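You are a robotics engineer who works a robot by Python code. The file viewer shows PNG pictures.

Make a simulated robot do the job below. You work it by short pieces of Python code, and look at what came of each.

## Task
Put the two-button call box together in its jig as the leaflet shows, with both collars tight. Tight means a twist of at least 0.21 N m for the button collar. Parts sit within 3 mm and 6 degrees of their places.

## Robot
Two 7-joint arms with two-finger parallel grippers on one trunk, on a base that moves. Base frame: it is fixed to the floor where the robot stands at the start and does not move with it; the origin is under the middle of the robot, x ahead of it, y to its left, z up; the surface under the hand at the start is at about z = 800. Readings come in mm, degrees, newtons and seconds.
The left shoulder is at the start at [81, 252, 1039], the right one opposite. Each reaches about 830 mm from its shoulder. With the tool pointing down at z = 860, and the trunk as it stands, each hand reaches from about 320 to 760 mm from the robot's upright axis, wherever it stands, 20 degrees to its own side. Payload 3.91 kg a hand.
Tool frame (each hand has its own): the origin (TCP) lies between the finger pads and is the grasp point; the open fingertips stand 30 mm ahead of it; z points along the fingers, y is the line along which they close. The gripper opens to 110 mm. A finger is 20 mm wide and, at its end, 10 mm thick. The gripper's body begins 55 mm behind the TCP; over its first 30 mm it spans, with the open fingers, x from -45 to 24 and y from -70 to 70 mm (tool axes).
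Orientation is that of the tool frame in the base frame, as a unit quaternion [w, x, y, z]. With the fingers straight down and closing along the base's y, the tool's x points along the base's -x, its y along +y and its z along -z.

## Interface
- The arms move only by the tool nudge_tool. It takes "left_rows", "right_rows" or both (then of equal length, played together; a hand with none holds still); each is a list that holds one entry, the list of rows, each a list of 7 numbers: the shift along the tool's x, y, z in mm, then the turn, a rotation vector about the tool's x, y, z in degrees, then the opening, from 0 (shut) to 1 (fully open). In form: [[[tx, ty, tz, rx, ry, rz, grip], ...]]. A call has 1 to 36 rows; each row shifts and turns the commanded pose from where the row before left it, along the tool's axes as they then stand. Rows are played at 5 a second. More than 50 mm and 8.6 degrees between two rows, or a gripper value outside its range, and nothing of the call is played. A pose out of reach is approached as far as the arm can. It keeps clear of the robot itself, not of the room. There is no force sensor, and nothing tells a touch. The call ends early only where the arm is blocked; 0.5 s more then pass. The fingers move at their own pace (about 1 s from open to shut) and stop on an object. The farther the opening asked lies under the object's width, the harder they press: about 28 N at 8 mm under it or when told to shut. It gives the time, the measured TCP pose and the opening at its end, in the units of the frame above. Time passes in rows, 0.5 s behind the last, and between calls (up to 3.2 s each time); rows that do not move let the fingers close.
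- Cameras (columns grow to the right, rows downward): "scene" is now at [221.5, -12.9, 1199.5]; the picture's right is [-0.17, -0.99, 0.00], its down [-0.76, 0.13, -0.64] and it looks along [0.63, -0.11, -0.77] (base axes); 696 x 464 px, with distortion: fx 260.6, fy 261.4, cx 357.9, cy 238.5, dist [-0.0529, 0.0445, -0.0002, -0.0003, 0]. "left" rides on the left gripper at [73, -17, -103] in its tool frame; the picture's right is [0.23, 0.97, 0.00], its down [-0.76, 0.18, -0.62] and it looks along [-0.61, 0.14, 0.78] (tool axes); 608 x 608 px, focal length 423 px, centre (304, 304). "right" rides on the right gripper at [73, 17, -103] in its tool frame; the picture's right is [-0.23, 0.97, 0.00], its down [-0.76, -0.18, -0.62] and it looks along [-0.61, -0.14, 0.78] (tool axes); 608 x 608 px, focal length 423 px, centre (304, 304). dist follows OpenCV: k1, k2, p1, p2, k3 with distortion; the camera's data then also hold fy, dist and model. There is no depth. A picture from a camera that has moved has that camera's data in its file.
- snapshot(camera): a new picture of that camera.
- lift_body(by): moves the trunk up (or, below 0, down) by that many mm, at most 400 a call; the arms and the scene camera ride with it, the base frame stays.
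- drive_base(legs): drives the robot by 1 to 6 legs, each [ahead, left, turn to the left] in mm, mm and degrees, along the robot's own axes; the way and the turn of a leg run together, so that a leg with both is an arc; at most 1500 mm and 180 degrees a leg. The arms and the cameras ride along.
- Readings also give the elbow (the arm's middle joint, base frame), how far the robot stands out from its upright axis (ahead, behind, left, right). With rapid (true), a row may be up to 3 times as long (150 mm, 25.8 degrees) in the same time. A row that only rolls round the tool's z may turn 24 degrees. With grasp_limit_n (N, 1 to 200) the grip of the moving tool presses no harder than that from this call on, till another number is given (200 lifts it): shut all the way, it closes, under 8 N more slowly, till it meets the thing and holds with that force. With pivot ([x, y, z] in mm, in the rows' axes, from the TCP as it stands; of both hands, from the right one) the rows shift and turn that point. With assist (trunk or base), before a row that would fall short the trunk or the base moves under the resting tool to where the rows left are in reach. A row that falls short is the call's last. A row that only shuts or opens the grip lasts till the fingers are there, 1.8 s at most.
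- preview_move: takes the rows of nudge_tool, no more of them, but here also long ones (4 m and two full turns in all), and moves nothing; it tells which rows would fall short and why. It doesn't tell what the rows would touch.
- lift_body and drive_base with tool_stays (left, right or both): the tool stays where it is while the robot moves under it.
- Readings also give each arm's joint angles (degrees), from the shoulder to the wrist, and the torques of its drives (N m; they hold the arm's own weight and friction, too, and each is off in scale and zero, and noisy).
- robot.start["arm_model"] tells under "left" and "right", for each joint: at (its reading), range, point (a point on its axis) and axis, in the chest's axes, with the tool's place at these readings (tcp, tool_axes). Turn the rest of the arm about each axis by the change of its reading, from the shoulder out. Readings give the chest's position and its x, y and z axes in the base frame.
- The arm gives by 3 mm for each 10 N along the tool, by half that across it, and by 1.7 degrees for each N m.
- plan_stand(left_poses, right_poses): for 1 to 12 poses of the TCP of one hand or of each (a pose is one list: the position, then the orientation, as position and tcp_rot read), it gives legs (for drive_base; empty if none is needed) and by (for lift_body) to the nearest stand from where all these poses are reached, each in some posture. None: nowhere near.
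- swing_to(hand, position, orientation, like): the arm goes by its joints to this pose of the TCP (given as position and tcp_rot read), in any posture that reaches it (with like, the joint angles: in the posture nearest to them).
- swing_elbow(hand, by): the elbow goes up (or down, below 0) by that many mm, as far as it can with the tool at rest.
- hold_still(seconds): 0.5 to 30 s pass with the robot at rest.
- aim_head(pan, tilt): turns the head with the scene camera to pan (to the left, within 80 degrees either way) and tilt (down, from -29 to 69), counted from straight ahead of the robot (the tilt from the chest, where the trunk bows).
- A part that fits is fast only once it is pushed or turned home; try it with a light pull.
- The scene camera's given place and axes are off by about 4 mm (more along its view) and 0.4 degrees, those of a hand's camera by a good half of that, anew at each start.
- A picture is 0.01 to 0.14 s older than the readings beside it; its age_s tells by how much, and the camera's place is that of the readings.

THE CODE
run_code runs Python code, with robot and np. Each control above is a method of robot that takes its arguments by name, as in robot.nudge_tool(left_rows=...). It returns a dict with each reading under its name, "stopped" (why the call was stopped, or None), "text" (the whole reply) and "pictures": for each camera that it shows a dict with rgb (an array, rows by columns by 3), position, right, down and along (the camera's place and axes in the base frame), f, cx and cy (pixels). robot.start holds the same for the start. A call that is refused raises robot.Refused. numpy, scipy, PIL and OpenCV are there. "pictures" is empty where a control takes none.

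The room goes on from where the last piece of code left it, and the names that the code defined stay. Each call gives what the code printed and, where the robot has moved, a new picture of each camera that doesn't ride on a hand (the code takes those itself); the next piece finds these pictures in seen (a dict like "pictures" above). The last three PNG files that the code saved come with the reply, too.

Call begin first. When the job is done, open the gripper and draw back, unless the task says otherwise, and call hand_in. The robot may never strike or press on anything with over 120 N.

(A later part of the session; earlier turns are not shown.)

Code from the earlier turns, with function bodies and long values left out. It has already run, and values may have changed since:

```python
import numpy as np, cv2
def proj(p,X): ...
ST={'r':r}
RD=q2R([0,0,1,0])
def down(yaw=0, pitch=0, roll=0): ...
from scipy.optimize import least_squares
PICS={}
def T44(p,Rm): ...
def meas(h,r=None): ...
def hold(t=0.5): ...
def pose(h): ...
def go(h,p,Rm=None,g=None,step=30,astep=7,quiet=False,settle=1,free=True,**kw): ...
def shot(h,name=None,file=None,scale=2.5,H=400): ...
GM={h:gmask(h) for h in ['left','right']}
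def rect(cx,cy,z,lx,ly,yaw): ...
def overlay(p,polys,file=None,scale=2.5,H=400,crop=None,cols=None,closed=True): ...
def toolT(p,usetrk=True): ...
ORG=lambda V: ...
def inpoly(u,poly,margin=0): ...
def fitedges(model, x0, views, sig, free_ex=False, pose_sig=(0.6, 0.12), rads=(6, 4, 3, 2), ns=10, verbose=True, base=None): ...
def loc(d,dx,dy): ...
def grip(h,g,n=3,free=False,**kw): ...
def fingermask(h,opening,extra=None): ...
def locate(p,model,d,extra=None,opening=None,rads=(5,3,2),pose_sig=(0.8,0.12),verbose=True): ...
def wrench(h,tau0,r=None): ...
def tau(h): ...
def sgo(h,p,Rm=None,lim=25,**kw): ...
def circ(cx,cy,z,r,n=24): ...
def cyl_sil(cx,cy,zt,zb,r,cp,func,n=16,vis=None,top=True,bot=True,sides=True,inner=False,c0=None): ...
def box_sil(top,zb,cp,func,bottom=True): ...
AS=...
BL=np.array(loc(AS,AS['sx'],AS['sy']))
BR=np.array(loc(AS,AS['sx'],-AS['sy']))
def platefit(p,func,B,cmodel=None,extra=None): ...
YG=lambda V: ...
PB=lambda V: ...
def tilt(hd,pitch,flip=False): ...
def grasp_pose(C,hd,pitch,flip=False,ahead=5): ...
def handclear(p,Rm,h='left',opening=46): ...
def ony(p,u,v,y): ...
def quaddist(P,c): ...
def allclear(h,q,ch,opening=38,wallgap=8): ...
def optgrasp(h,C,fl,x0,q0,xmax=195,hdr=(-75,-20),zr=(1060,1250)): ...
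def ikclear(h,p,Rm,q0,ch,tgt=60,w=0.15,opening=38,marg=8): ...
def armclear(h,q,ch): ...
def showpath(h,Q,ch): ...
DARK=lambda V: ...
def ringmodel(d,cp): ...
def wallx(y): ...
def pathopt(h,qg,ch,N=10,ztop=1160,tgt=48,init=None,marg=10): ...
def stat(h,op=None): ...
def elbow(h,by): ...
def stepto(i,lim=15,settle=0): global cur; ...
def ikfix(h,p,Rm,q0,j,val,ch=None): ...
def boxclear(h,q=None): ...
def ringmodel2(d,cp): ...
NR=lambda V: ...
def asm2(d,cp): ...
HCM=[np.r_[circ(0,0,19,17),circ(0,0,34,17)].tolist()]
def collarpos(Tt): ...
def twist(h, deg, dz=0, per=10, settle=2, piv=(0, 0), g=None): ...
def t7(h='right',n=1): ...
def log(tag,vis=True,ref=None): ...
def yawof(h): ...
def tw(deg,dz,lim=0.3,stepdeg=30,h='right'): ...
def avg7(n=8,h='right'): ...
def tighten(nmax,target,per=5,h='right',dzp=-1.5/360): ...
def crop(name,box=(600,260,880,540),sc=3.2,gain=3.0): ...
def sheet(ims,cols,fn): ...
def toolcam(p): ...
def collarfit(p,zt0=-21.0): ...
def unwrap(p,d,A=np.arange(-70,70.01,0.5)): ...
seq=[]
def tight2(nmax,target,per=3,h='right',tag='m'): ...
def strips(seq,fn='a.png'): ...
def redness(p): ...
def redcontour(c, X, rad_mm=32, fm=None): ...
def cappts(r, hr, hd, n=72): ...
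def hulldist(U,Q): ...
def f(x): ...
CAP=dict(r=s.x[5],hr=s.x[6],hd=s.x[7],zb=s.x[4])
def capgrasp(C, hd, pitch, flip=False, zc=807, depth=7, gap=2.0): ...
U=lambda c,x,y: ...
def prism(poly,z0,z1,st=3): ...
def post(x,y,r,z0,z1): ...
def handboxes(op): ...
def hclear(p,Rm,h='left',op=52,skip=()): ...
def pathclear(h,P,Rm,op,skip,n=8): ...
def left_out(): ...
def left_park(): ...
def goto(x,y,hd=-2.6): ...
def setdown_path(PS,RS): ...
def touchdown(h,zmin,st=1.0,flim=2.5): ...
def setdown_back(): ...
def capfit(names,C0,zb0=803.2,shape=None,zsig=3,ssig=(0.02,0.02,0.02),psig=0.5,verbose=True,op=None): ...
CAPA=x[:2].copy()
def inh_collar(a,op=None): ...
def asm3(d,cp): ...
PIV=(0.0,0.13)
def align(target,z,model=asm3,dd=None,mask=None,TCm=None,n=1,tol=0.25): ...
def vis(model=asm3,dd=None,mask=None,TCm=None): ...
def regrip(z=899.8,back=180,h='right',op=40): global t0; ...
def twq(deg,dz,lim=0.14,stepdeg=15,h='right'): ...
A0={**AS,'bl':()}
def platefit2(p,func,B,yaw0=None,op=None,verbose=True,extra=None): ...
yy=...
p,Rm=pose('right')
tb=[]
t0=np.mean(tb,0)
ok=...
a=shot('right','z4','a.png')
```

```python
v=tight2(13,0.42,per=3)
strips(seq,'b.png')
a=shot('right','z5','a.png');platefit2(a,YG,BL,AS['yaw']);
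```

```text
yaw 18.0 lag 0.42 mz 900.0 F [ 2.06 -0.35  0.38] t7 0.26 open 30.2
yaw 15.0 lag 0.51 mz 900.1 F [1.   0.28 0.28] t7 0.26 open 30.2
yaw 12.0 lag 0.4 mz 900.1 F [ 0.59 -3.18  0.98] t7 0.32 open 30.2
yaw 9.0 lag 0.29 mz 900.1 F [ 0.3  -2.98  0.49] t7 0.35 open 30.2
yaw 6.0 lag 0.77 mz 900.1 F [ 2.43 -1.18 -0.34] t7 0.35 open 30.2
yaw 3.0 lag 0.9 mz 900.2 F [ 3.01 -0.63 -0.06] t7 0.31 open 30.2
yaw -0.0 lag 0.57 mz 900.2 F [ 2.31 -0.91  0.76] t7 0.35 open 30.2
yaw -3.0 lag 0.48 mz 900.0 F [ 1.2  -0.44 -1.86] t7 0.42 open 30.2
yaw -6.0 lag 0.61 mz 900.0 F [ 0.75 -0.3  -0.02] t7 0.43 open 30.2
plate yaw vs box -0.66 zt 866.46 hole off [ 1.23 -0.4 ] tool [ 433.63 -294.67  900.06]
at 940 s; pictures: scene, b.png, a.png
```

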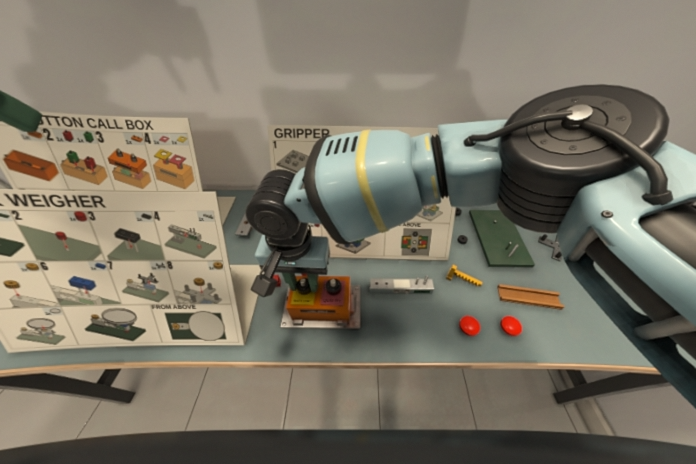

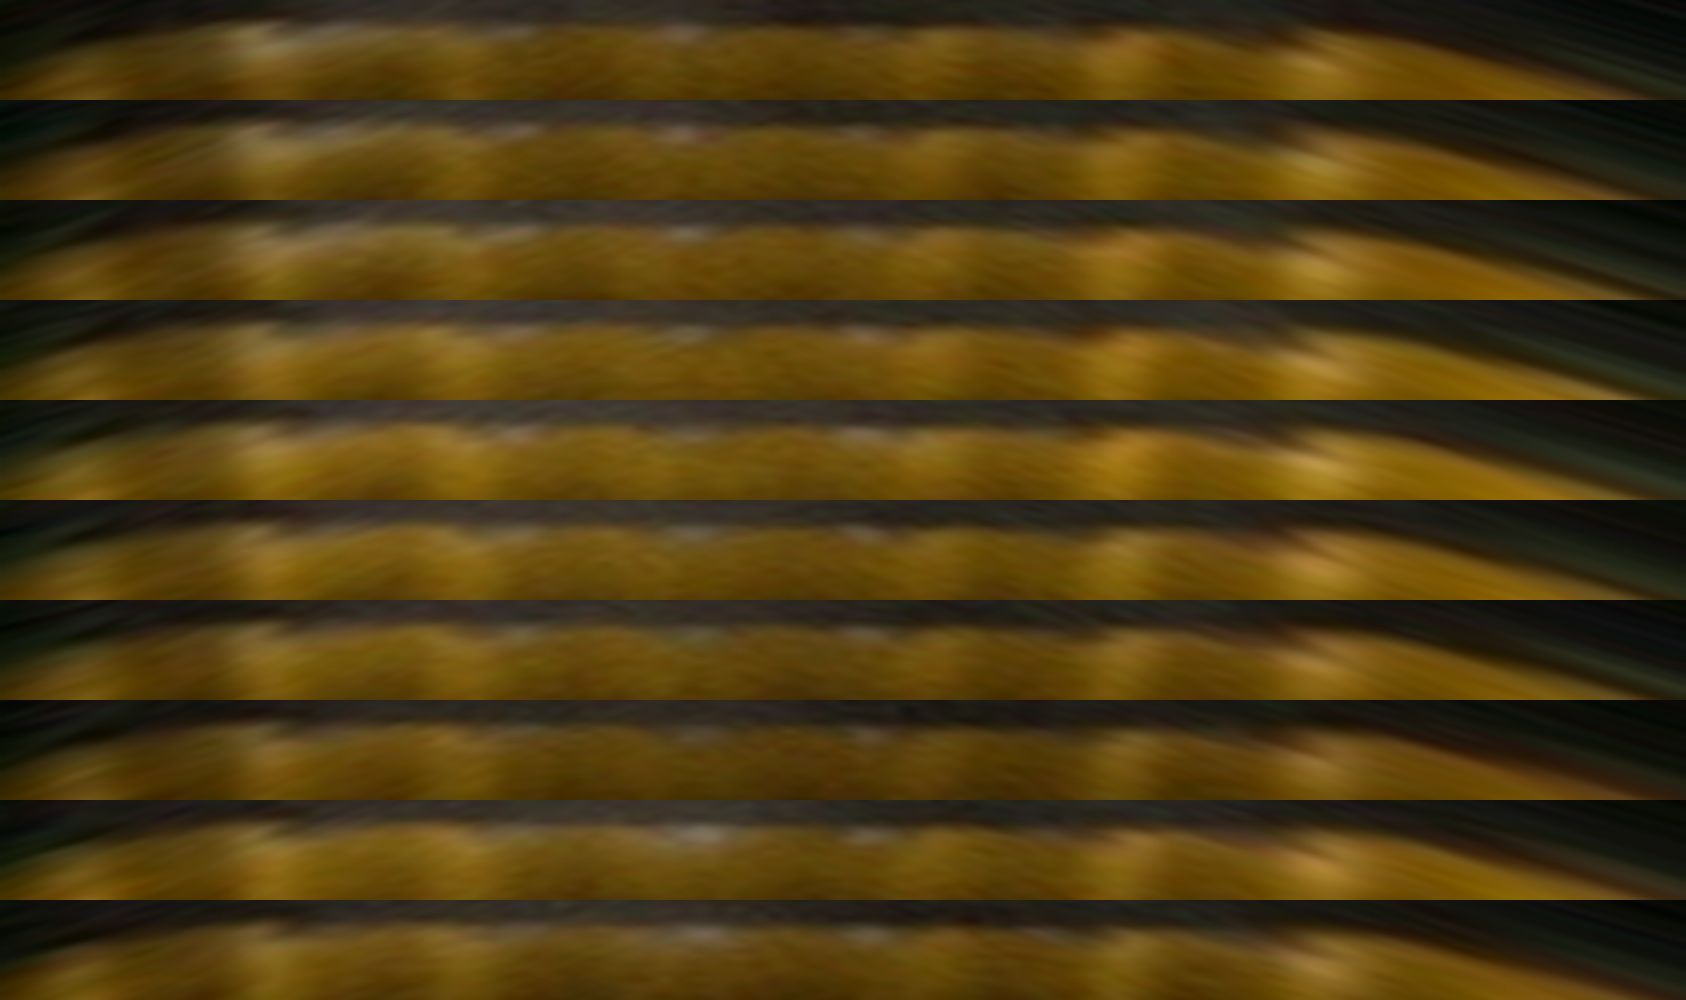

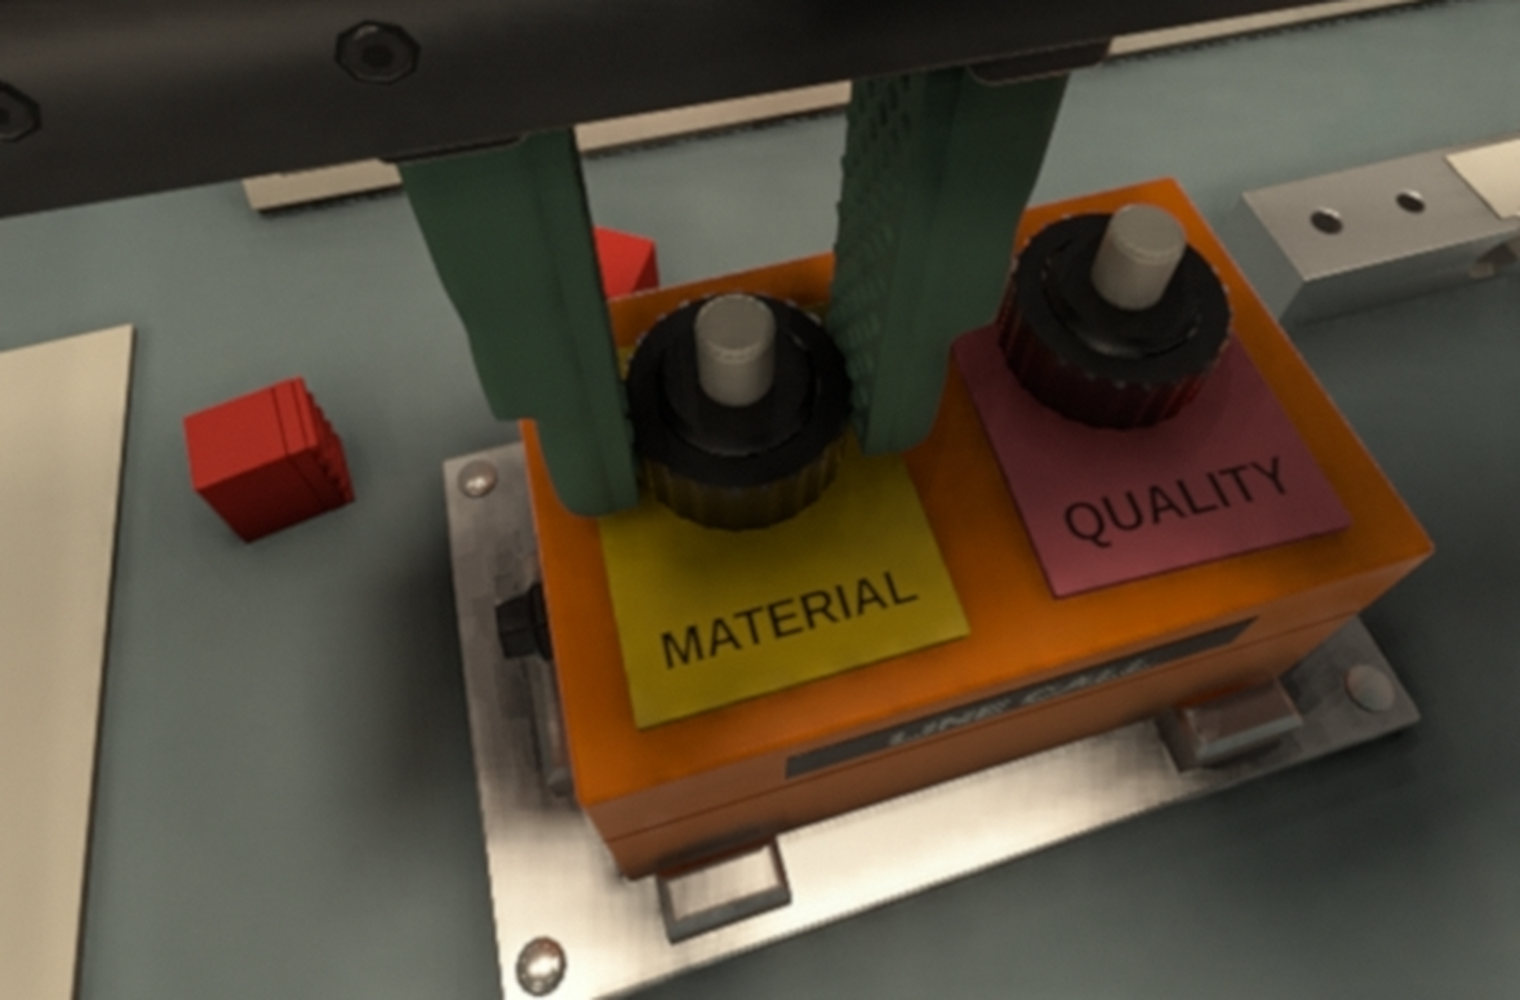

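```python
twist('right',-0.6,per=1,settle=1,piv=PIV)
grip('right',41/110,n=4)
p,Rm=pose('right'); go('right',p+[0,0,4],Rm,free=False,step=4);go('right',p+[0,0,45],Rm,step=12)
sgo('right',[432,-323,950],down(-2.6),g=70/110,settle=2)
a=shot('right','both','a.png');platefit2(a,YG,BL);platefit2(a,PB,BR,-5)
sgo('right',[432,-345,950],down(87),settle=2)
a=shot('right','both90','b.png');platefit2(a,YG,BL);platefit2(a,PB,BR,-5)
sgo('right',[364,-622,950],down(87),g=56/110)
sgo('right',[363.3,-625.3,885],down(87),settle=2)
a=shot('right','ca0','c.png');x=capfit([a],CAPA,zb0=804.5,zsig=0.7)
```

```text
t=941.2 right cmd=[ 433.08 -294.26  900.84] [-5.4  -0.01 -0.  ] dev=[ 0.12 -0.14 -0.84] [ 0.11 -0.13 -0.1 ] open=40.9 q=[122, -8, -112, 80, 102, -69, 87] tau=[18.01, 1.49, 7.57, -1.05, -0.05, 0.03, 0.02]
t=941.7 right cmd=[ 433.08 -294.26  904.84] [-5.4  -0.01 -0.  ] dev=[ 0.12 -0.24 -0.74] [ 0.11 -0.13 -0.1 ] open=40.9 q=[123, -7, -111, 80, 103, -70, 87] tau=[17.98, 1.65, 7.58, -1.15, -0.01, -0.02, 0.01]
t=942.9 right cmd=[ 433.02 -294.35  945.77] [-5.4 -0.  -0. ] dev=[-0.72 -1.25 -0.77] [ 0.11 -0.12 -0.1 ] open=40.9 q=[127, -6, -109, 82, 106, -72, 86] tau=[18.48, 2.89, 7.84, -1.56, 0.02, -0.08, 0.06]
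t=943.7 right cmd=[ 431.84 -322.99  949.97] [-2.57  0.01 -0.  ] dev=[-1.44 -0.11 -0.37] [ 0.   -0.11  0.28] open=70.2 q=[128, -1, -109, 87, 105, -72, 84] tau=[17.41, 2.01, 7.5, -1.93, 0.02, -0.06, 0.04]
   min clear ('cw', 58, 'body') now ('cw', 79, 'body')
plate yaw vs box -0.54 zt 866.72 hole off [0.06 0.33] tool [ 430.74 -322.4   949.81]
plate yaw vs box -2.54 zt 867.09 hole off [0.2 0.3] tool [ 430.74 -322.4   949.81]
t=946.8 right cmd=[ 431.99 -345.03  949.88] [87.01 -0.01 -0.01] dev=[ 0.11 -0.57 -1.48] [-0.15 -0.15  0.24] open=70.2 q=[124, 3, -104, 90, 99, -76, -5] tau=[17.83, 1.02, 8.23, -1.21, -0.05, -0.05, 0.12]
   min clear ('cw', 79, 'body') now ('gl', 123, 'finger')
plate yaw vs box -0.47 zt 866.35 hole off [-0.15  1.55] tool [ 431.94 -344.07  948.81]
plate yaw vs box -2.76 zt 867.05 hole off [-0.09  0.9 ] tool [ 431.94 -344.07  948.81]
t=949.5 right cmd=[ 364.   -621.87  949.85] [87.    0.01 -0.01] dev=[-0.2   2.17 -1.75] [-0.18 -0.15  0.24] open=56.1 q=[131, 53, -113, 128, 91, -76, -16] tau=[14.22, -2.0, 7.28, -0.12, -0.02, -0.1, 0.08]
   min clear ('gl', 132, 'finger') now ('gl', 173, 'finger')
t=950.7 right cmd=[ 363.32 -625.34  884.92] [87.01  0.   -0.01] dev=[-0.02 -0.76 -1.12] [-0.09 -0.07  0.08] open=56.1 q=[125, 52, -118, 127, 82, -70, -15] tau=[13.54, -0.73, 7.15, 0.93, -0.16, 0.03, 0.11]
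   min clear ('gl', 142, 'finger') now ('gl', 140, 'finger')
[131] cap [ 363.99 -627.51  805.95   19.5     7.6     6.9 ] ± [0.5  0.53 0.8  0.02 0.02 0.02] med 0.17
at 951 s; pictures: scene, a.png, b.png, c.png
```

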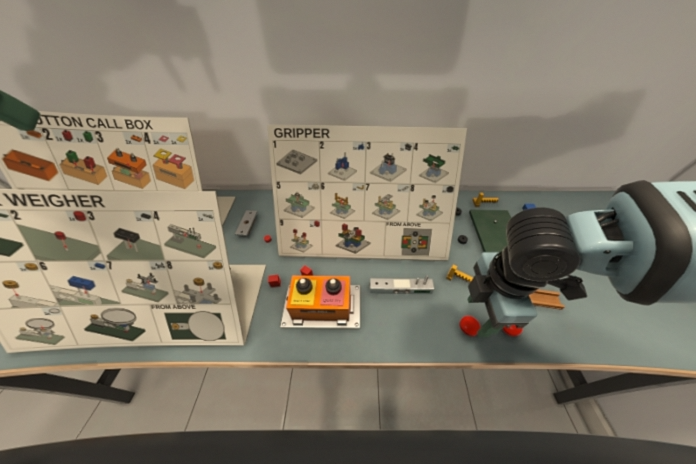

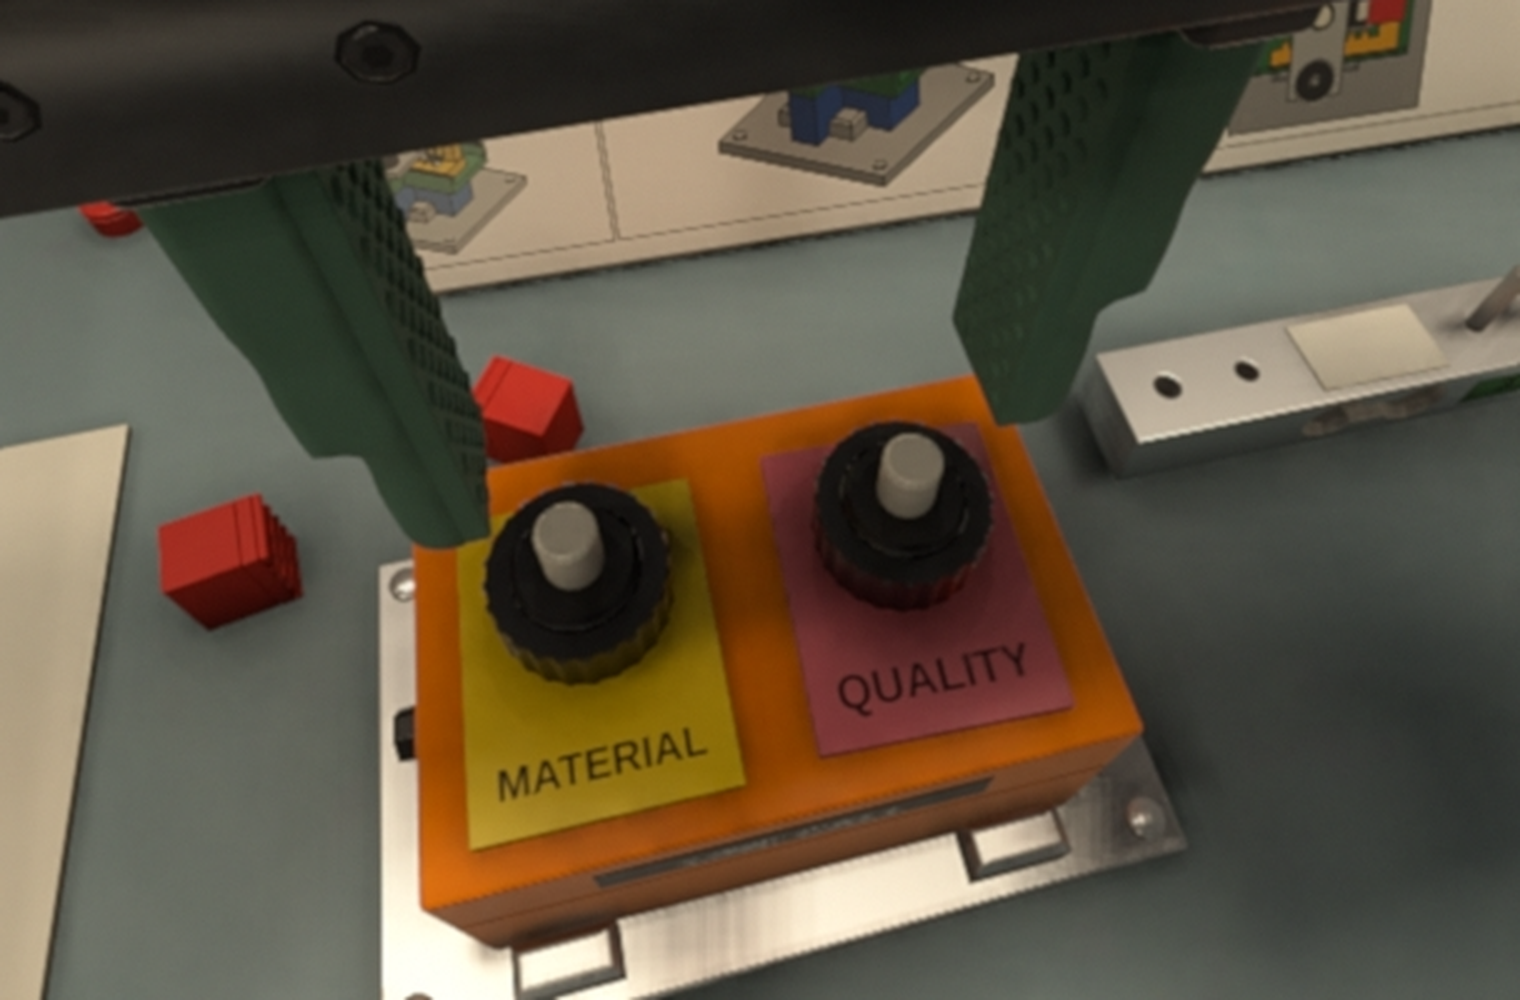

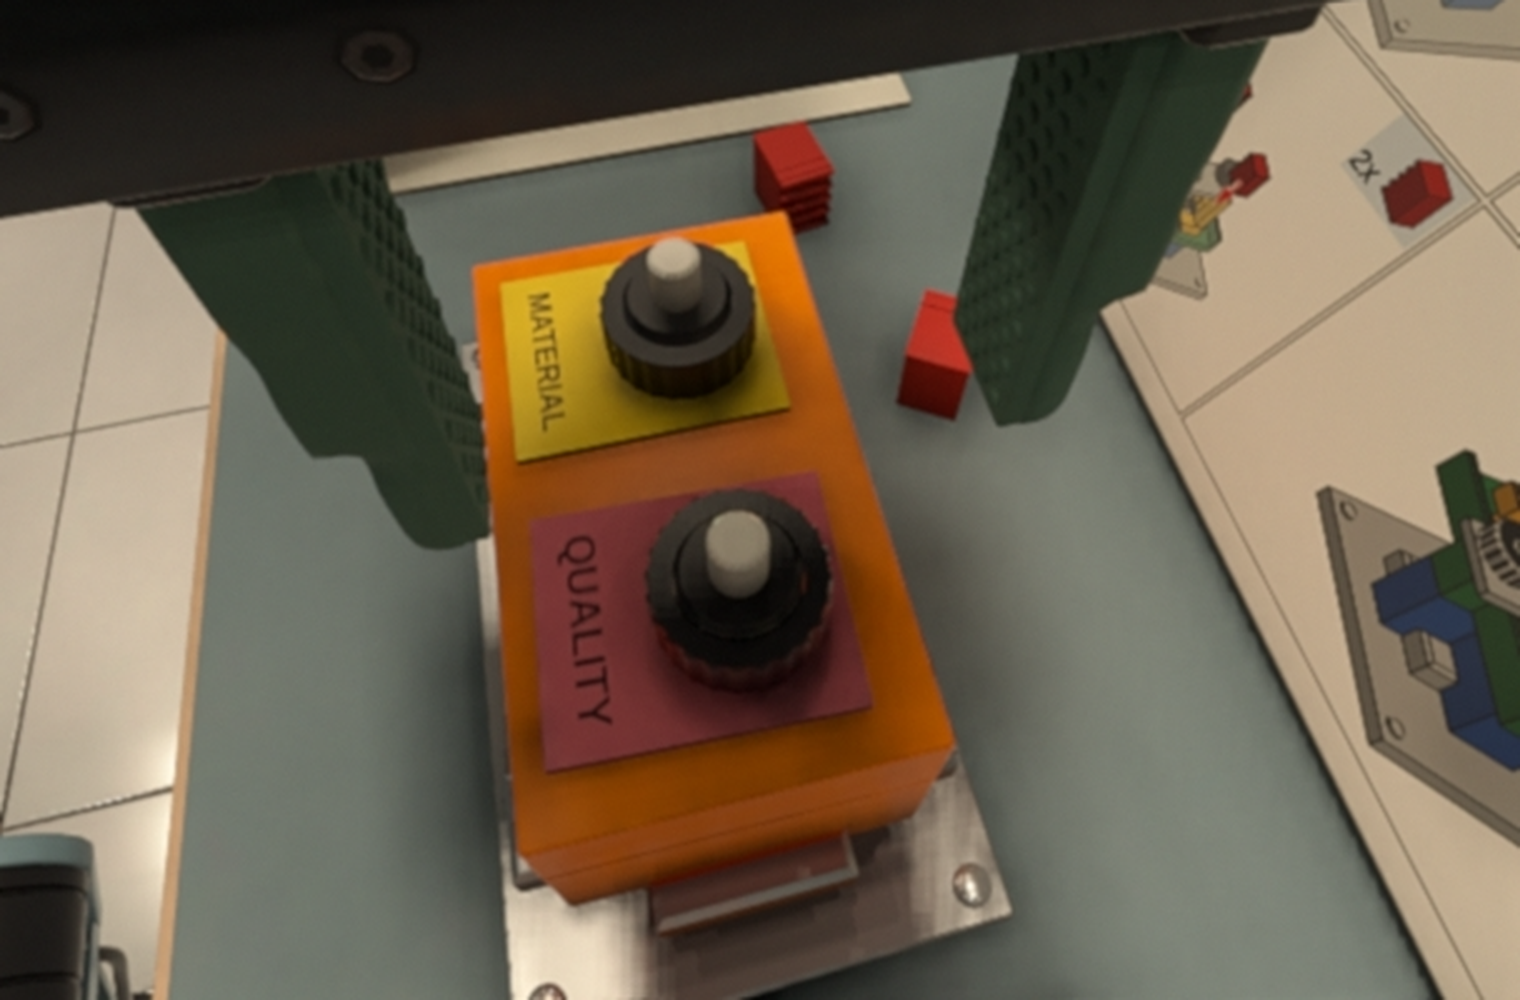

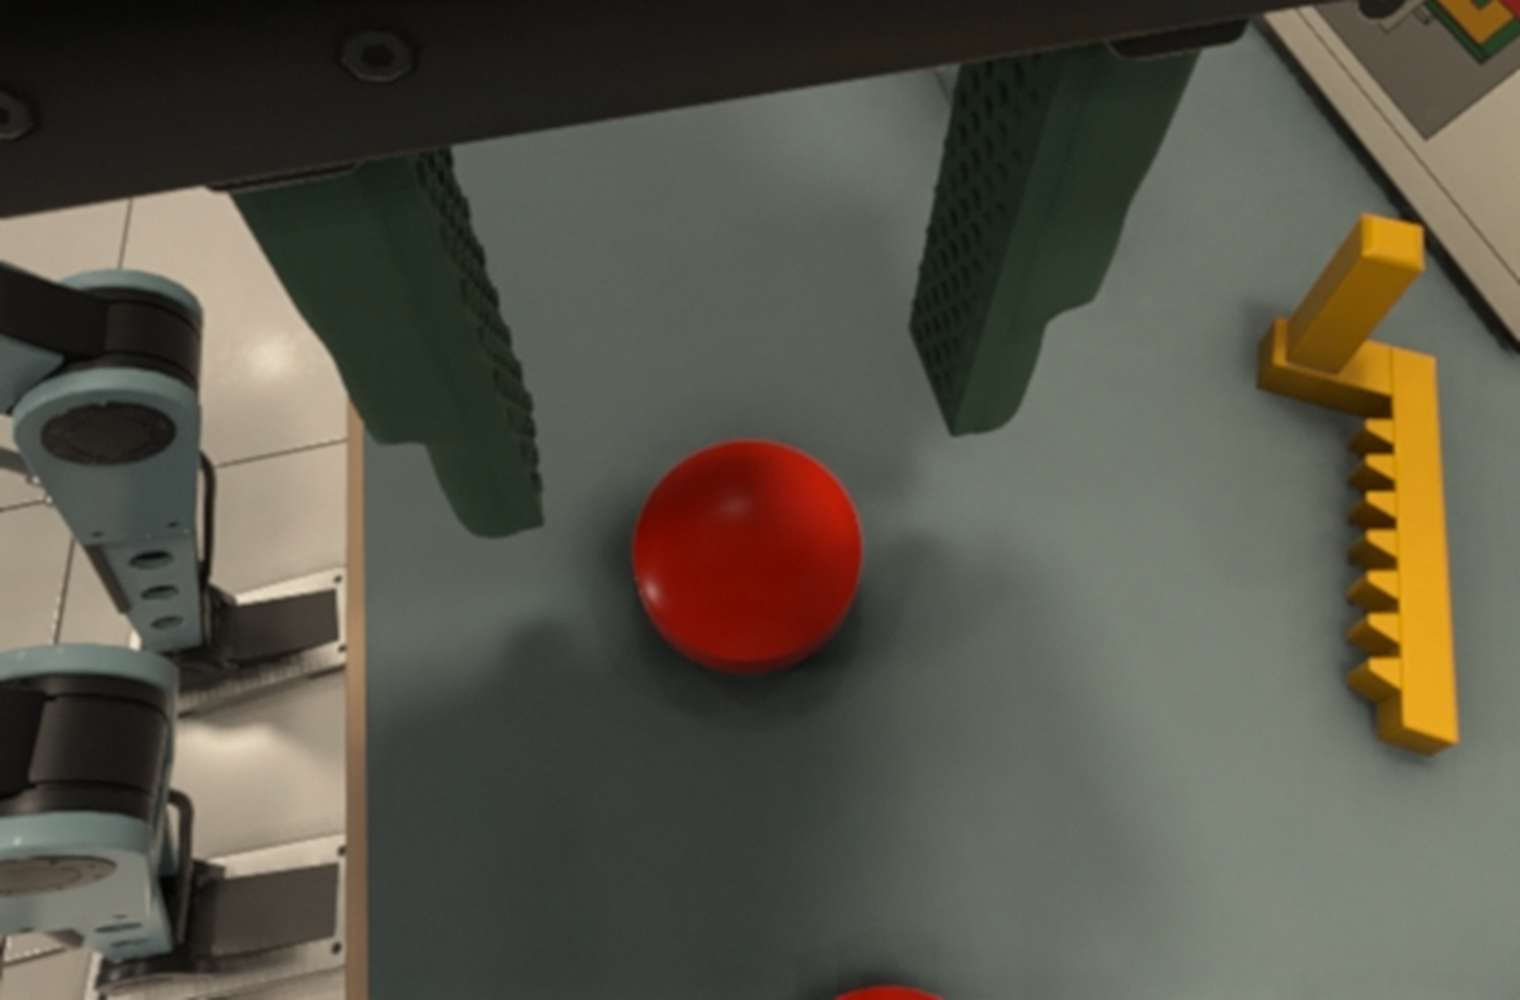

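```python
twist('right',-90,per=15,settle=2);a1=shot('right','ca1')
twist('right',180,per=15,settle=2);a2=shot('right','ca2')
twist('right',-90,per=15,settle=2);a3=shot('right','ca3')
x=capfit(['ca0','ca1','ca2','ca3'],x[:2],zb0=804.5,zsig=3,ssig=(0.5,0.5,0.5),psig=0.5)
```

```text
[131, 130, 129, 130] cap [ 363.75 -626.66  805.96   19.78    6.44    6.9 ] ± [0.29 0.32 0.84 0.09 0.31 0.5 ] med 0.18
at 957 s; pictures: scene
```

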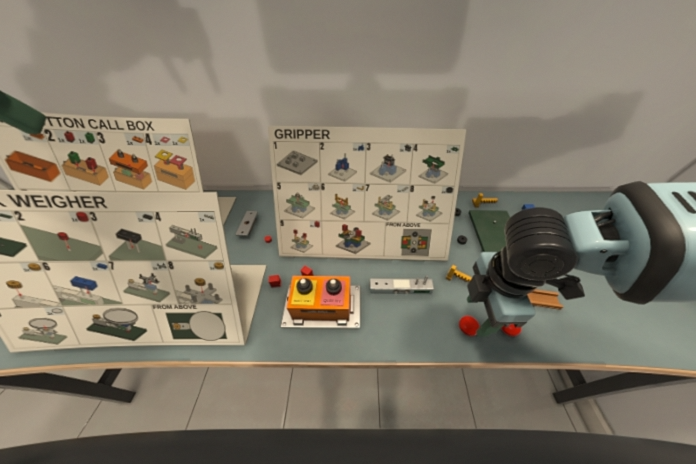

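```python
CAP.update(r=19.75,hr=6.6,hd=6.9,zb=805.8);CAPA=x[:2].copy()
WH=lambda V:V[...,2]*1.2
def asm4(d,cp):
    S=box_sil(rect(d['cx'],d['cy'],d['zt'],d['bx'],d['by'],d['yaw']),d['zb'],cp,ORG,bottom=False)
    XY={s:loc(d,d['sx'],s*d['sy']) for s in (1,-1)}
    def hull(c,pts): return cv2.convexHull(proj(c,pts).astype(np.float32))[:,0]
    stems=[np.r_[circ(*XY[s],d['zt']+16,5.6),circ(*XY[s],d['zt']+29,5.6)] for s in (1,-1)]
    cols=[np.r_[circ(*XY[s],d['zt']+1.7,15.7),circ(*XY[s],d['zt']+14.5,15.7)] for s in (1,-1)]
    caps=[np.r_[circ(*XY[s],d['zt']+20,20),circ(*XY[s],d['zt']+34,20)] for s in CAPS_ON]
    def notin(L): return lambda c,P:np.all([~inpoly(P,hull(c,q),-3) for q in L],0) if L else np.ones(len(P),bool)
    S=[(A,B,f,I,notin(stems+cols+caps)) for A,B,f,I,_ in S]
    for s in (1,-1):
        S+=cyl_sil(*XY[s],d['zt']+d['hc'],d['zt']+d['hc0'],d['rc'],cp,NR,vis=notin(stems+caps))
        if s not in CAPS_ON: S+=cyl_sil(*XY[s],d['zt']+d['hs'],d['zt']+d['hb'],d['rs'],cp,WH,n=8,vis=notin(caps))
    return S
CAPS_ON=()
A4={k:AS[k] for k in ('cx','cy','yaw','zt','zb','bx','by','sx','sy')};A4.update(hc=14.3,hc0=1.8,rc=15.6,hs=27.5,hb=15.9,rs=5.3)
GM['right']=fingermask('right',70)
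A4f,C,_,dp,M=fitedges(asm4,A4,[PICS['both'],PICS['both90']],dict(cx=1e-3,cy=1e-3,yaw=1e-3,zt=1e-3,zb=1e-3,bx=0.3,by=0.3,sx=0.5,sy=0.3,hc=1,hc0=0.3,rc=0.3,hs=2,hb=0.5,rs=0.5),pose_sig=(2,0.3),rads=(5,3,2),ns=14)
print(dp)
def segoverlay(c,model,d,fn): overlay(c,[np.array([s[0],s[1]]) for s in model(d,c['position'])],fn,closed=False)
segoverlay(C[1],asm4,A4f,'a.png')
go('right',[*CAPA,850],down(87),step=12,settle=2)
go('right',[*CAPA,834],down(87),step=8,settle=3)
def inh_cap(a,zb=None,zs=0.4,op=None,verbose=True):
    c=toolcam(a);zb0=CAP['zb']-toolT(a)[2,3] if zb is None else zb
    Q=redcontour(c,(0,0,zb0+8),fm=fingermask('right',op or ST['r']['right_opening']));P0=cappts(CAP['r'],CAP['hr'],CAP['hd'])
    f=lambda x:np.r_[hulldist(proj(c,P0+x),Q)*0.5,(x[2]-zb0)/zs]
    s=least_squares(f,[0,0,zb0],loss='soft_l1',f_scale=0.3)
    if verbose: print(len(Q),'cap in hand',s.x.round(2),'prior z',round(zb0,2),'med',np.median(abs(s.fun[:-1]*2)).round(2))
    return s.x
a=shot('right','ca4','b.png');inh_cap(a);inh_cap(a,zs=10);
```

```text
n [145, 131] med|e| 0.22 bx=71.59±0.18 by=118.34±0.25 sx=6.09±0.11 sy=28.96±0.09 hc=14.33±0.31 hc0=1.80±0.24 rc=15.60±0.07 hs=29.07±0.39 hb=16.73±0.35 rs=5.01±0.08
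[[ 0.84  1.19  0.11  0.03 -0.33 -0.55]
 [-0.43  0.39  0.63 -0.02 -0.27 -0.53]]
t=958.4 right cmd=[ 363.81 -626.69  849.95] [87.01  0.   -0.  ] dev=[ 0.79 -0.51 -0.75] [-0.08  0.09 -0.08] open=56.1 q=[119, 51, -119, 124, 78, -68, -15] tau=[14.42, -0.04, 7.12, 1.6, -0.06, 0.01, 0.08]
t=959.5 right cmd=[ 363.86 -626.7   833.97] [87.01 -0.   -0.01] dev=[ 1.34 -0.7  -0.57] [-0.08  0.09 -0.09] open=56.1 q=[118, 50, -121, 123, 76, -65, -14] tau=[14.48, 0.42, 6.78, 1.5, -0.04, -0.01, 0.06]
160 cap in hand [  0.17   0.31 -27.65] prior z -28.18 med 0.24
160 cap in hand [  0.1    0.32 -27.52] prior z -28.18 med 0.19
at 960 s; pictures: scene, a.png, b.png
```

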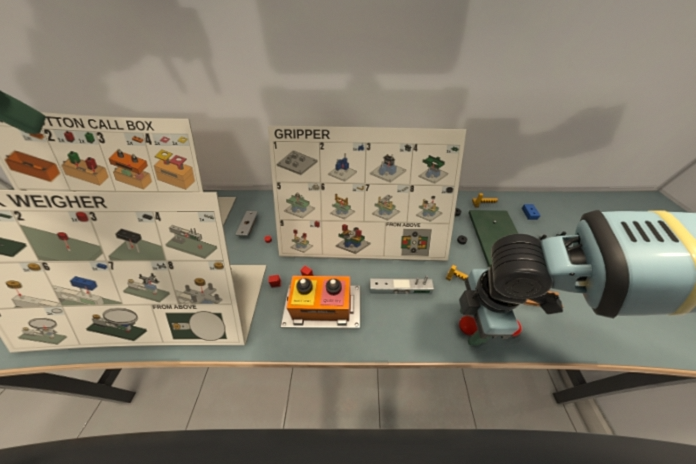

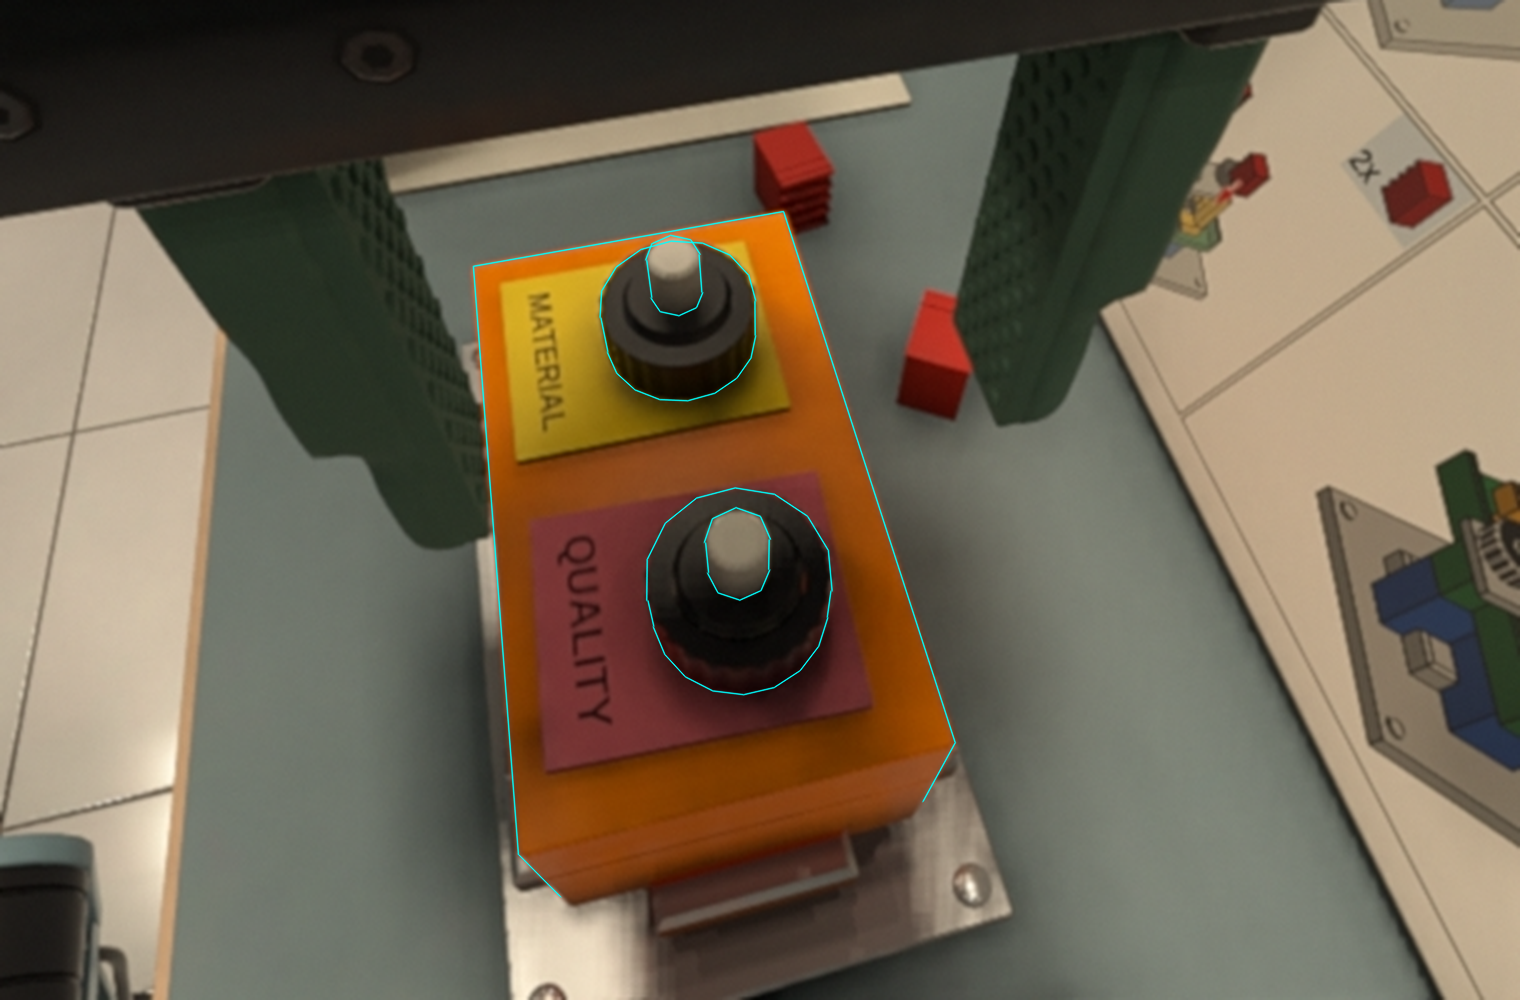

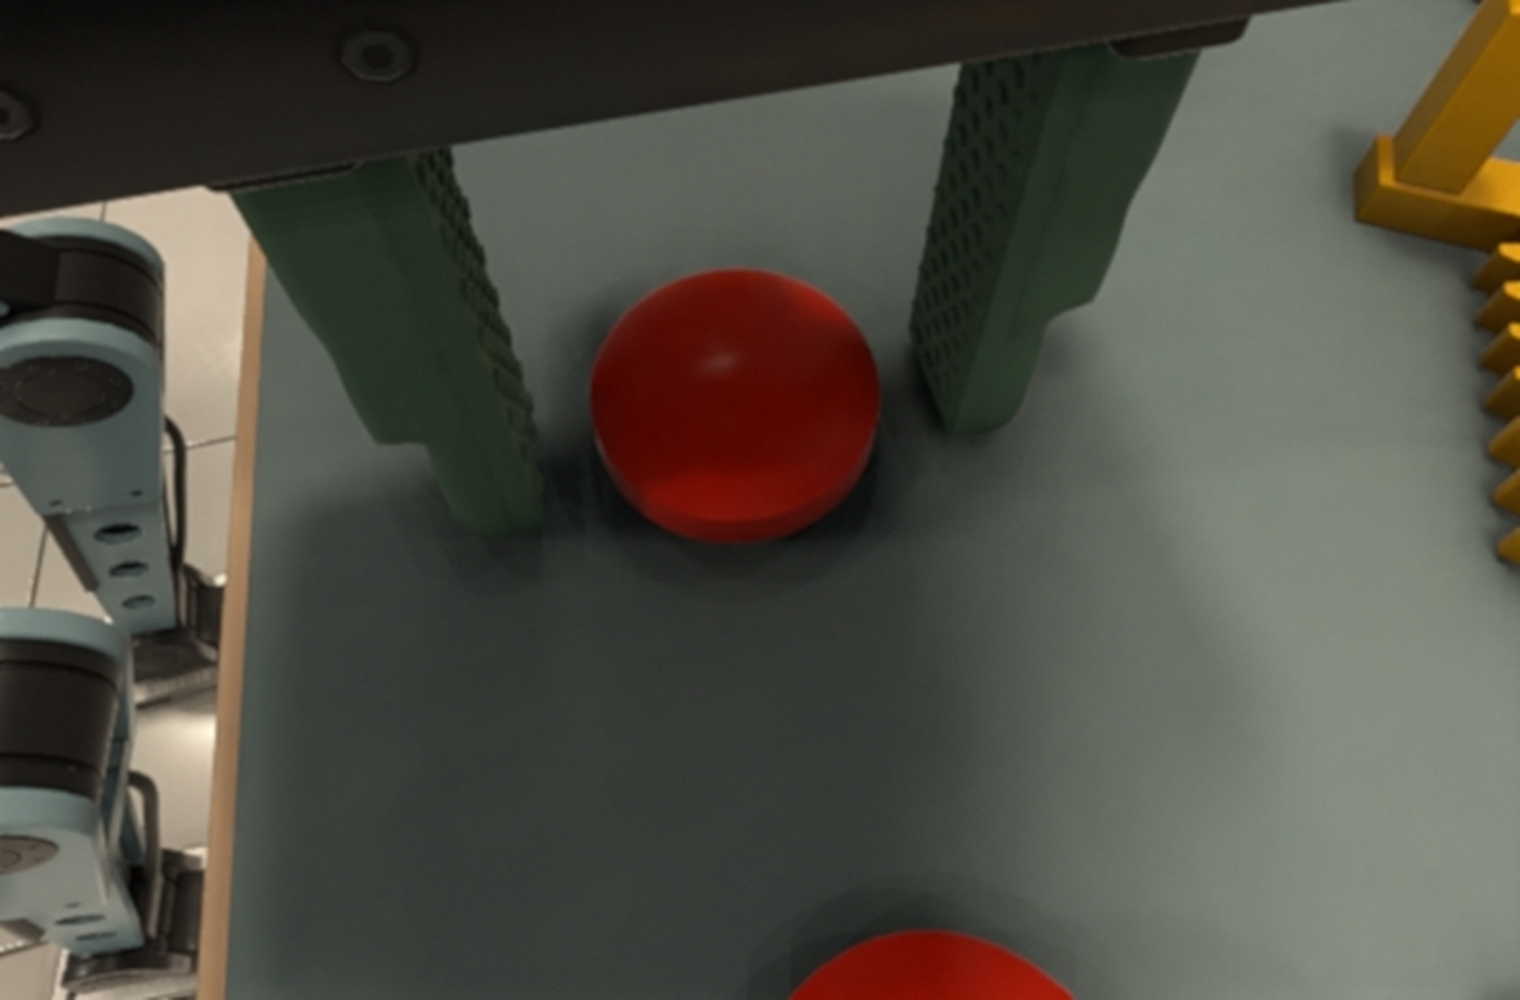

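```python
grip('right',0,n=5,grasp_limit_n=24)
a=shot('right','ca5');xh=inh_cap(a);zt_=toolT(a)[2,3];print('tool z',zt_)
p,Rm=pose('right');go('right',p+[0,0,20],Rm,step=7)
sgo('right',[366,-610,955],down(87),settle=2)
a=shot('right','ca6');xh=inh_cap(a,zb=xh[2])
HUB=5.8
def caphold(xh):
    global TCp,HKM
    TCp=T44([-xh[0],xh[1],-xh[2]+HUB],RD)
    HKM=[np.r_[circ(-xh[0],xh[1],-xh[2],20.5),circ(-xh[0],xh[1],-xh[2]-7,20.5),circ(-xh[0],xh[1],-xh[2]-12,12),circ(-xh[0],xh[1],-xh[2]+6,11)]]
caphold(xh);print(np.array(HCM)[0][:3],HKM[0][:3])
sgo('right',[*BL,955],down(87))
go('right',[*BL,935],down(87),step=8,settle=3)
a=align(BL,899,model=asm4,dd=A4f,mask=HKM,TCm=TCp,n=3,tol=0.35)
a=shot('right','ca7');Tt,c=locate(a,asm4,A4f,HKM);segoverlay(c,asm4,A4f,'a.png');inh_cap(a,zb=xh[2])
```

```text
t=961.3 right cmd=[ 363.86 -626.7   833.97] [87.01 -0.   -0.01] dev=[ 0.24 -0.1  -0.37] [0.01 0.17 0.24] open=38.4 q=[118, 50, -121, 123, 76, -65, -14] tau=[14.25, -0.48, 6.84, 1.6, -0.05, 0.01, 0.05]
91 cap in hand [ -0.09   0.23 -27.1 ] prior z -27.59 med 0.12
tool z 833.3893319716855
t=962.3 right cmd=[ 363.95 -626.66  853.89] [87.02  0.01 -0.01] dev=[ 1.05  0.66 -1.09] [-0.    0.17  0.22] open=38.2 q=[120, 51, -119, 124, 78, -67, -15] tau=[14.58, -0.32, 7.19, 0.95, 0.0, -0.07, 0.05]
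t=963.5 right cmd=[ 366.13 -610.07  954.95] [87.02  0.01  0.01] dev=[ 1.77 -1.13 -0.85] [-0.    0.15  0.23] open=38.2 q=[132, 51, -112, 128, 94, -77, -16] tau=[13.7, -1.98, 7.13, -0.59, -0.12, 0.06, 0.04]
   min clear ('table', 131, 'body') now ('gl', 179, 'finger')
94 cap in hand [  0.5    0.14 -28.03] prior z -27.1 med 0.16
[[17.    0.   19.  ]
 [16.42  4.4  19.  ]
 [14.72  8.5  19.  ]] [[20.    0.14 28.03]
 [19.3   5.44 28.03]
 [17.25 10.39 28.03]]
t=966.3 right cmd=[ 432.35 -293.74  954.94] [86.99 -0.01  0.01] dev=[ 2.25 -0.16 -0.84] [0.01 0.15 0.26] open=38.2 q=[123, -5, -102, 80, 101, -79, -6] tau=[18.3, 1.74, 8.17, -0.67, -0.13, 0.06, 0.11]
   min clear ('cw', 76, 'body') now ('cw', 75, 'body')
t=967.6 right cmd=[ 432.29 -293.75  935.09] [86.99  0.01  0.  ] dev=[ 1.61 -0.35  1.51] [-0.01  0.16  0.25] open=38.2 q=[122, -6, -105, 80, 100, -76, -6] tau=[18.68, 1.58, 7.94, -0.94, -0.06, 0.0, 0.04]
part at [ 432.39 -292.66  901.17] err [-0.19 -1.07 -2.17] tilt [87.28  0.01  0.18] cmd [ 432.29 -293.75  935.09]
part at [ 432.46 -293.68  899.07] err [-0.25 -0.05 -0.07] tilt [87.27  0.02  0.19] cmd [ 432.1  -294.81  932.92]
n [97] med|e| 0.43 dummy=0.00±1.00
tool by vision [ 432.68 -294.2   932.89] [87.27  0.01  0.19] minus cmd [ 0.58  0.61 -0.03]
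525 cap in hand [-48.15   9.85   6.65] prior z -28.03 med 18.29
at 969 s; pictures: scene, a.png
```

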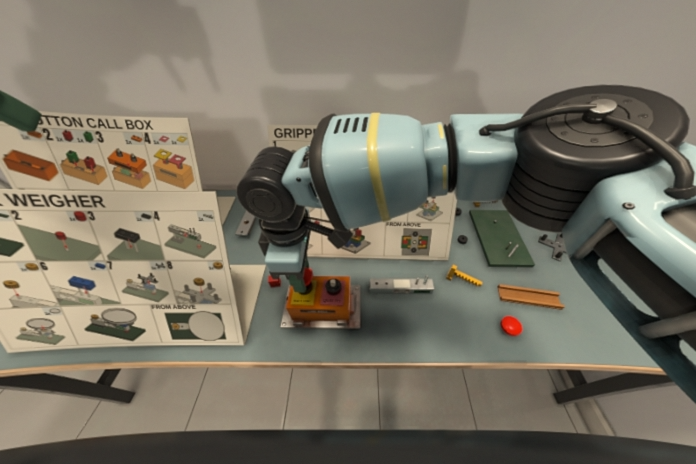

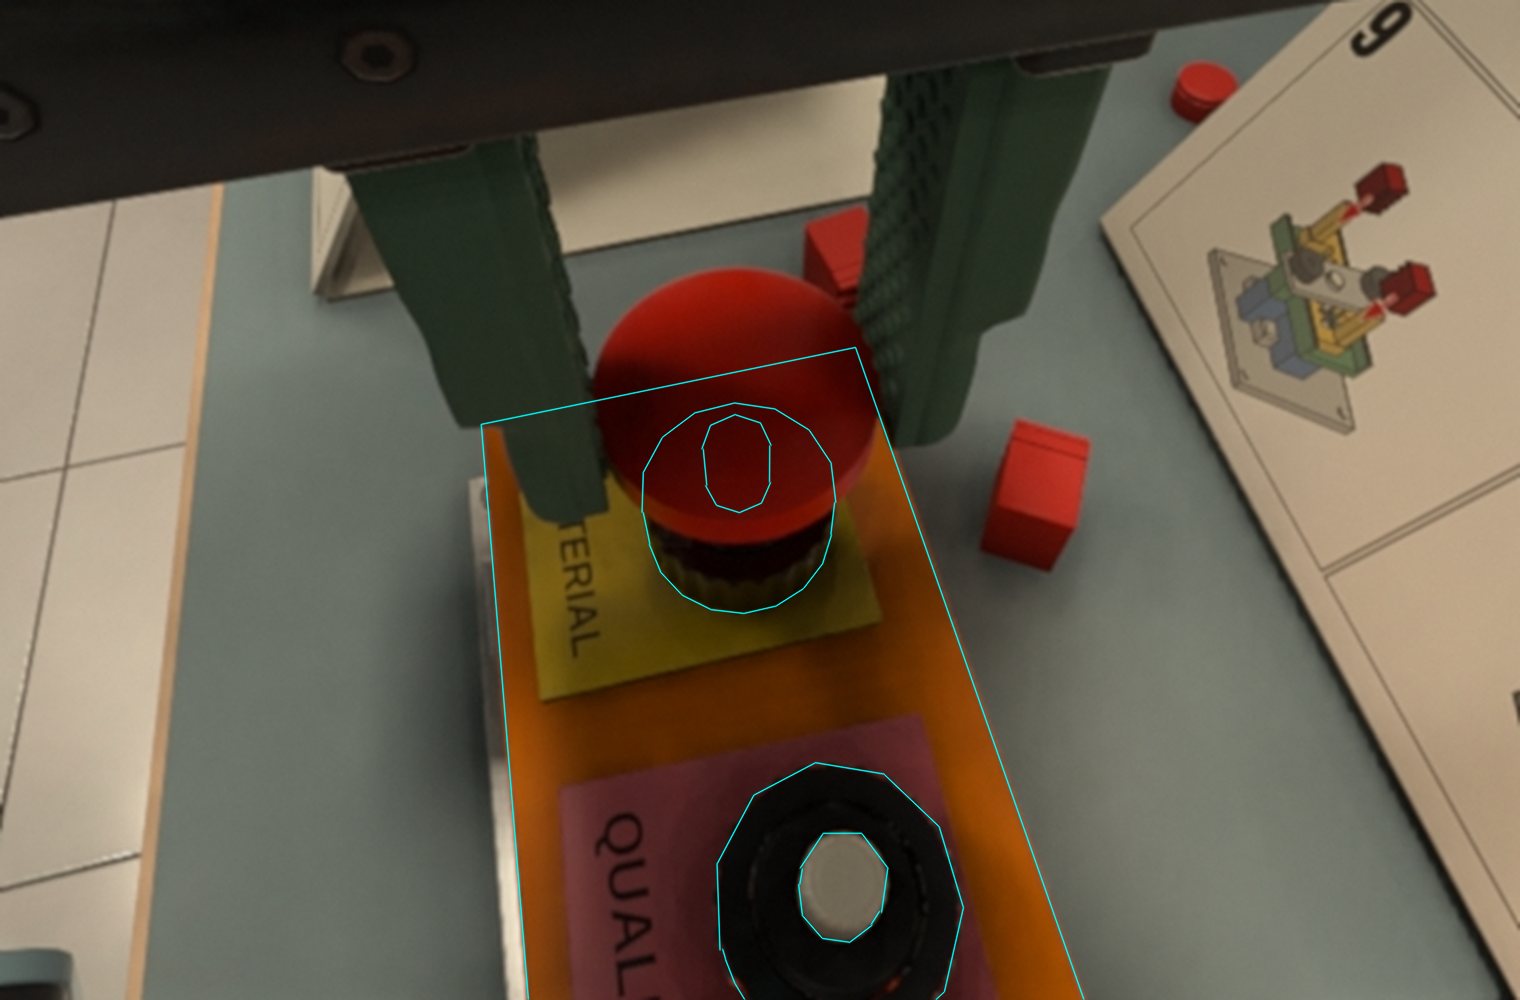

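```python
xh=np.array([0.2,0.2,-27.6]);caphold(xh)
def base0(h='right'):
    global t0
    tb=[]
    for i in range(4): hold(0.5);tb.append(tau(h))
    t0=np.mean(tb,0)
def vcap(): return vis(asm4,A4f,HKM,TCp)[0]
def push(n,st,flim):
    for i in range(n):
        p,Rm=pose('right');go('right',p-[0,0,st],Rm,free=False,quiet=True,settle=1);F=wrench('right',t0)
        print('cmd',pose('right')[0].round(1),'mz',meas('right')[0][2],'hub',vcap().round(2),'F',F,'open',ST['r']['right_opening'])
        if -F[2]>flim: return True
    return False
base0()
push(12,1.4,4.5)
a=shot('right','ca8','a.png')
```

```text
cmd [ 432.1 -294.8  931.5] mz 931.9 hub [ 432.39 -293.98  898.02] F [ 0.23  0.38 -0.73] open 38.2
cmd [ 432.1 -294.8  930.1] mz 930.2 hub [ 433.38 -294.03  896.83] F [ 0.18  0.34 -0.44] open 38.2
cmd [ 432.1 -294.8  928.7] mz 928.1 hub [ 433.27 -294.06  895.79] F [ 0.29  0.57 -0.69] open 38.2
cmd [ 432.1 -294.8  927.3] mz 928.2 hub [ 433.3  -294.07  894.66] F [ 0.28  0.52 -0.24] open 38.2
cmd [ 432.1 -294.8  925.9] mz 926.5 hub [ 433.25 -294.04  893.69] F [ 0.25  0.39 -1.14] open 38.2
cmd [ 432.1 -294.8  924.5] mz 925.3 hub [ 432.68 -294.23  891.86] F [ 1.56  0.73 -1.3 ] open 38.2
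cmd [ 432.1 -294.8  923.1] mz 924.2 hub [ 432.63 -294.2   890.69] F [ 0.6   0.11 -0.07] open 38.2
cmd [ 432.1 -294.8  921.7] mz 923.0 hub [ 432.65 -294.29  889.66] F [ 0.33  0.15 -0.44] open 38.2
cmd [ 432.1 -294.8  920.3] mz 920.9 hub [ 432.59 -294.31  887.63] F [ 0.26  0.3  -0.66] open 38.2
cmd [ 432.1 -294.8  918.9] mz 919.9 hub [ 432.56 -294.34  886.22] F [ 0.22  0.57 -1.03] open 38.2
cmd [ 432.1 -294.8  917.5] mz 917.9 hub [ 432.54 -294.3   884.42] F [ 0.04  0.45 -1.36] open 38.2
cmd [ 432.1 -294.8  916.1] mz 915.9 hub [ 432.4  -294.53  883.11] F [ 0.18 -1.37 -1.  ] open 38.2
at 977 s; pictures: scene, a.png
```

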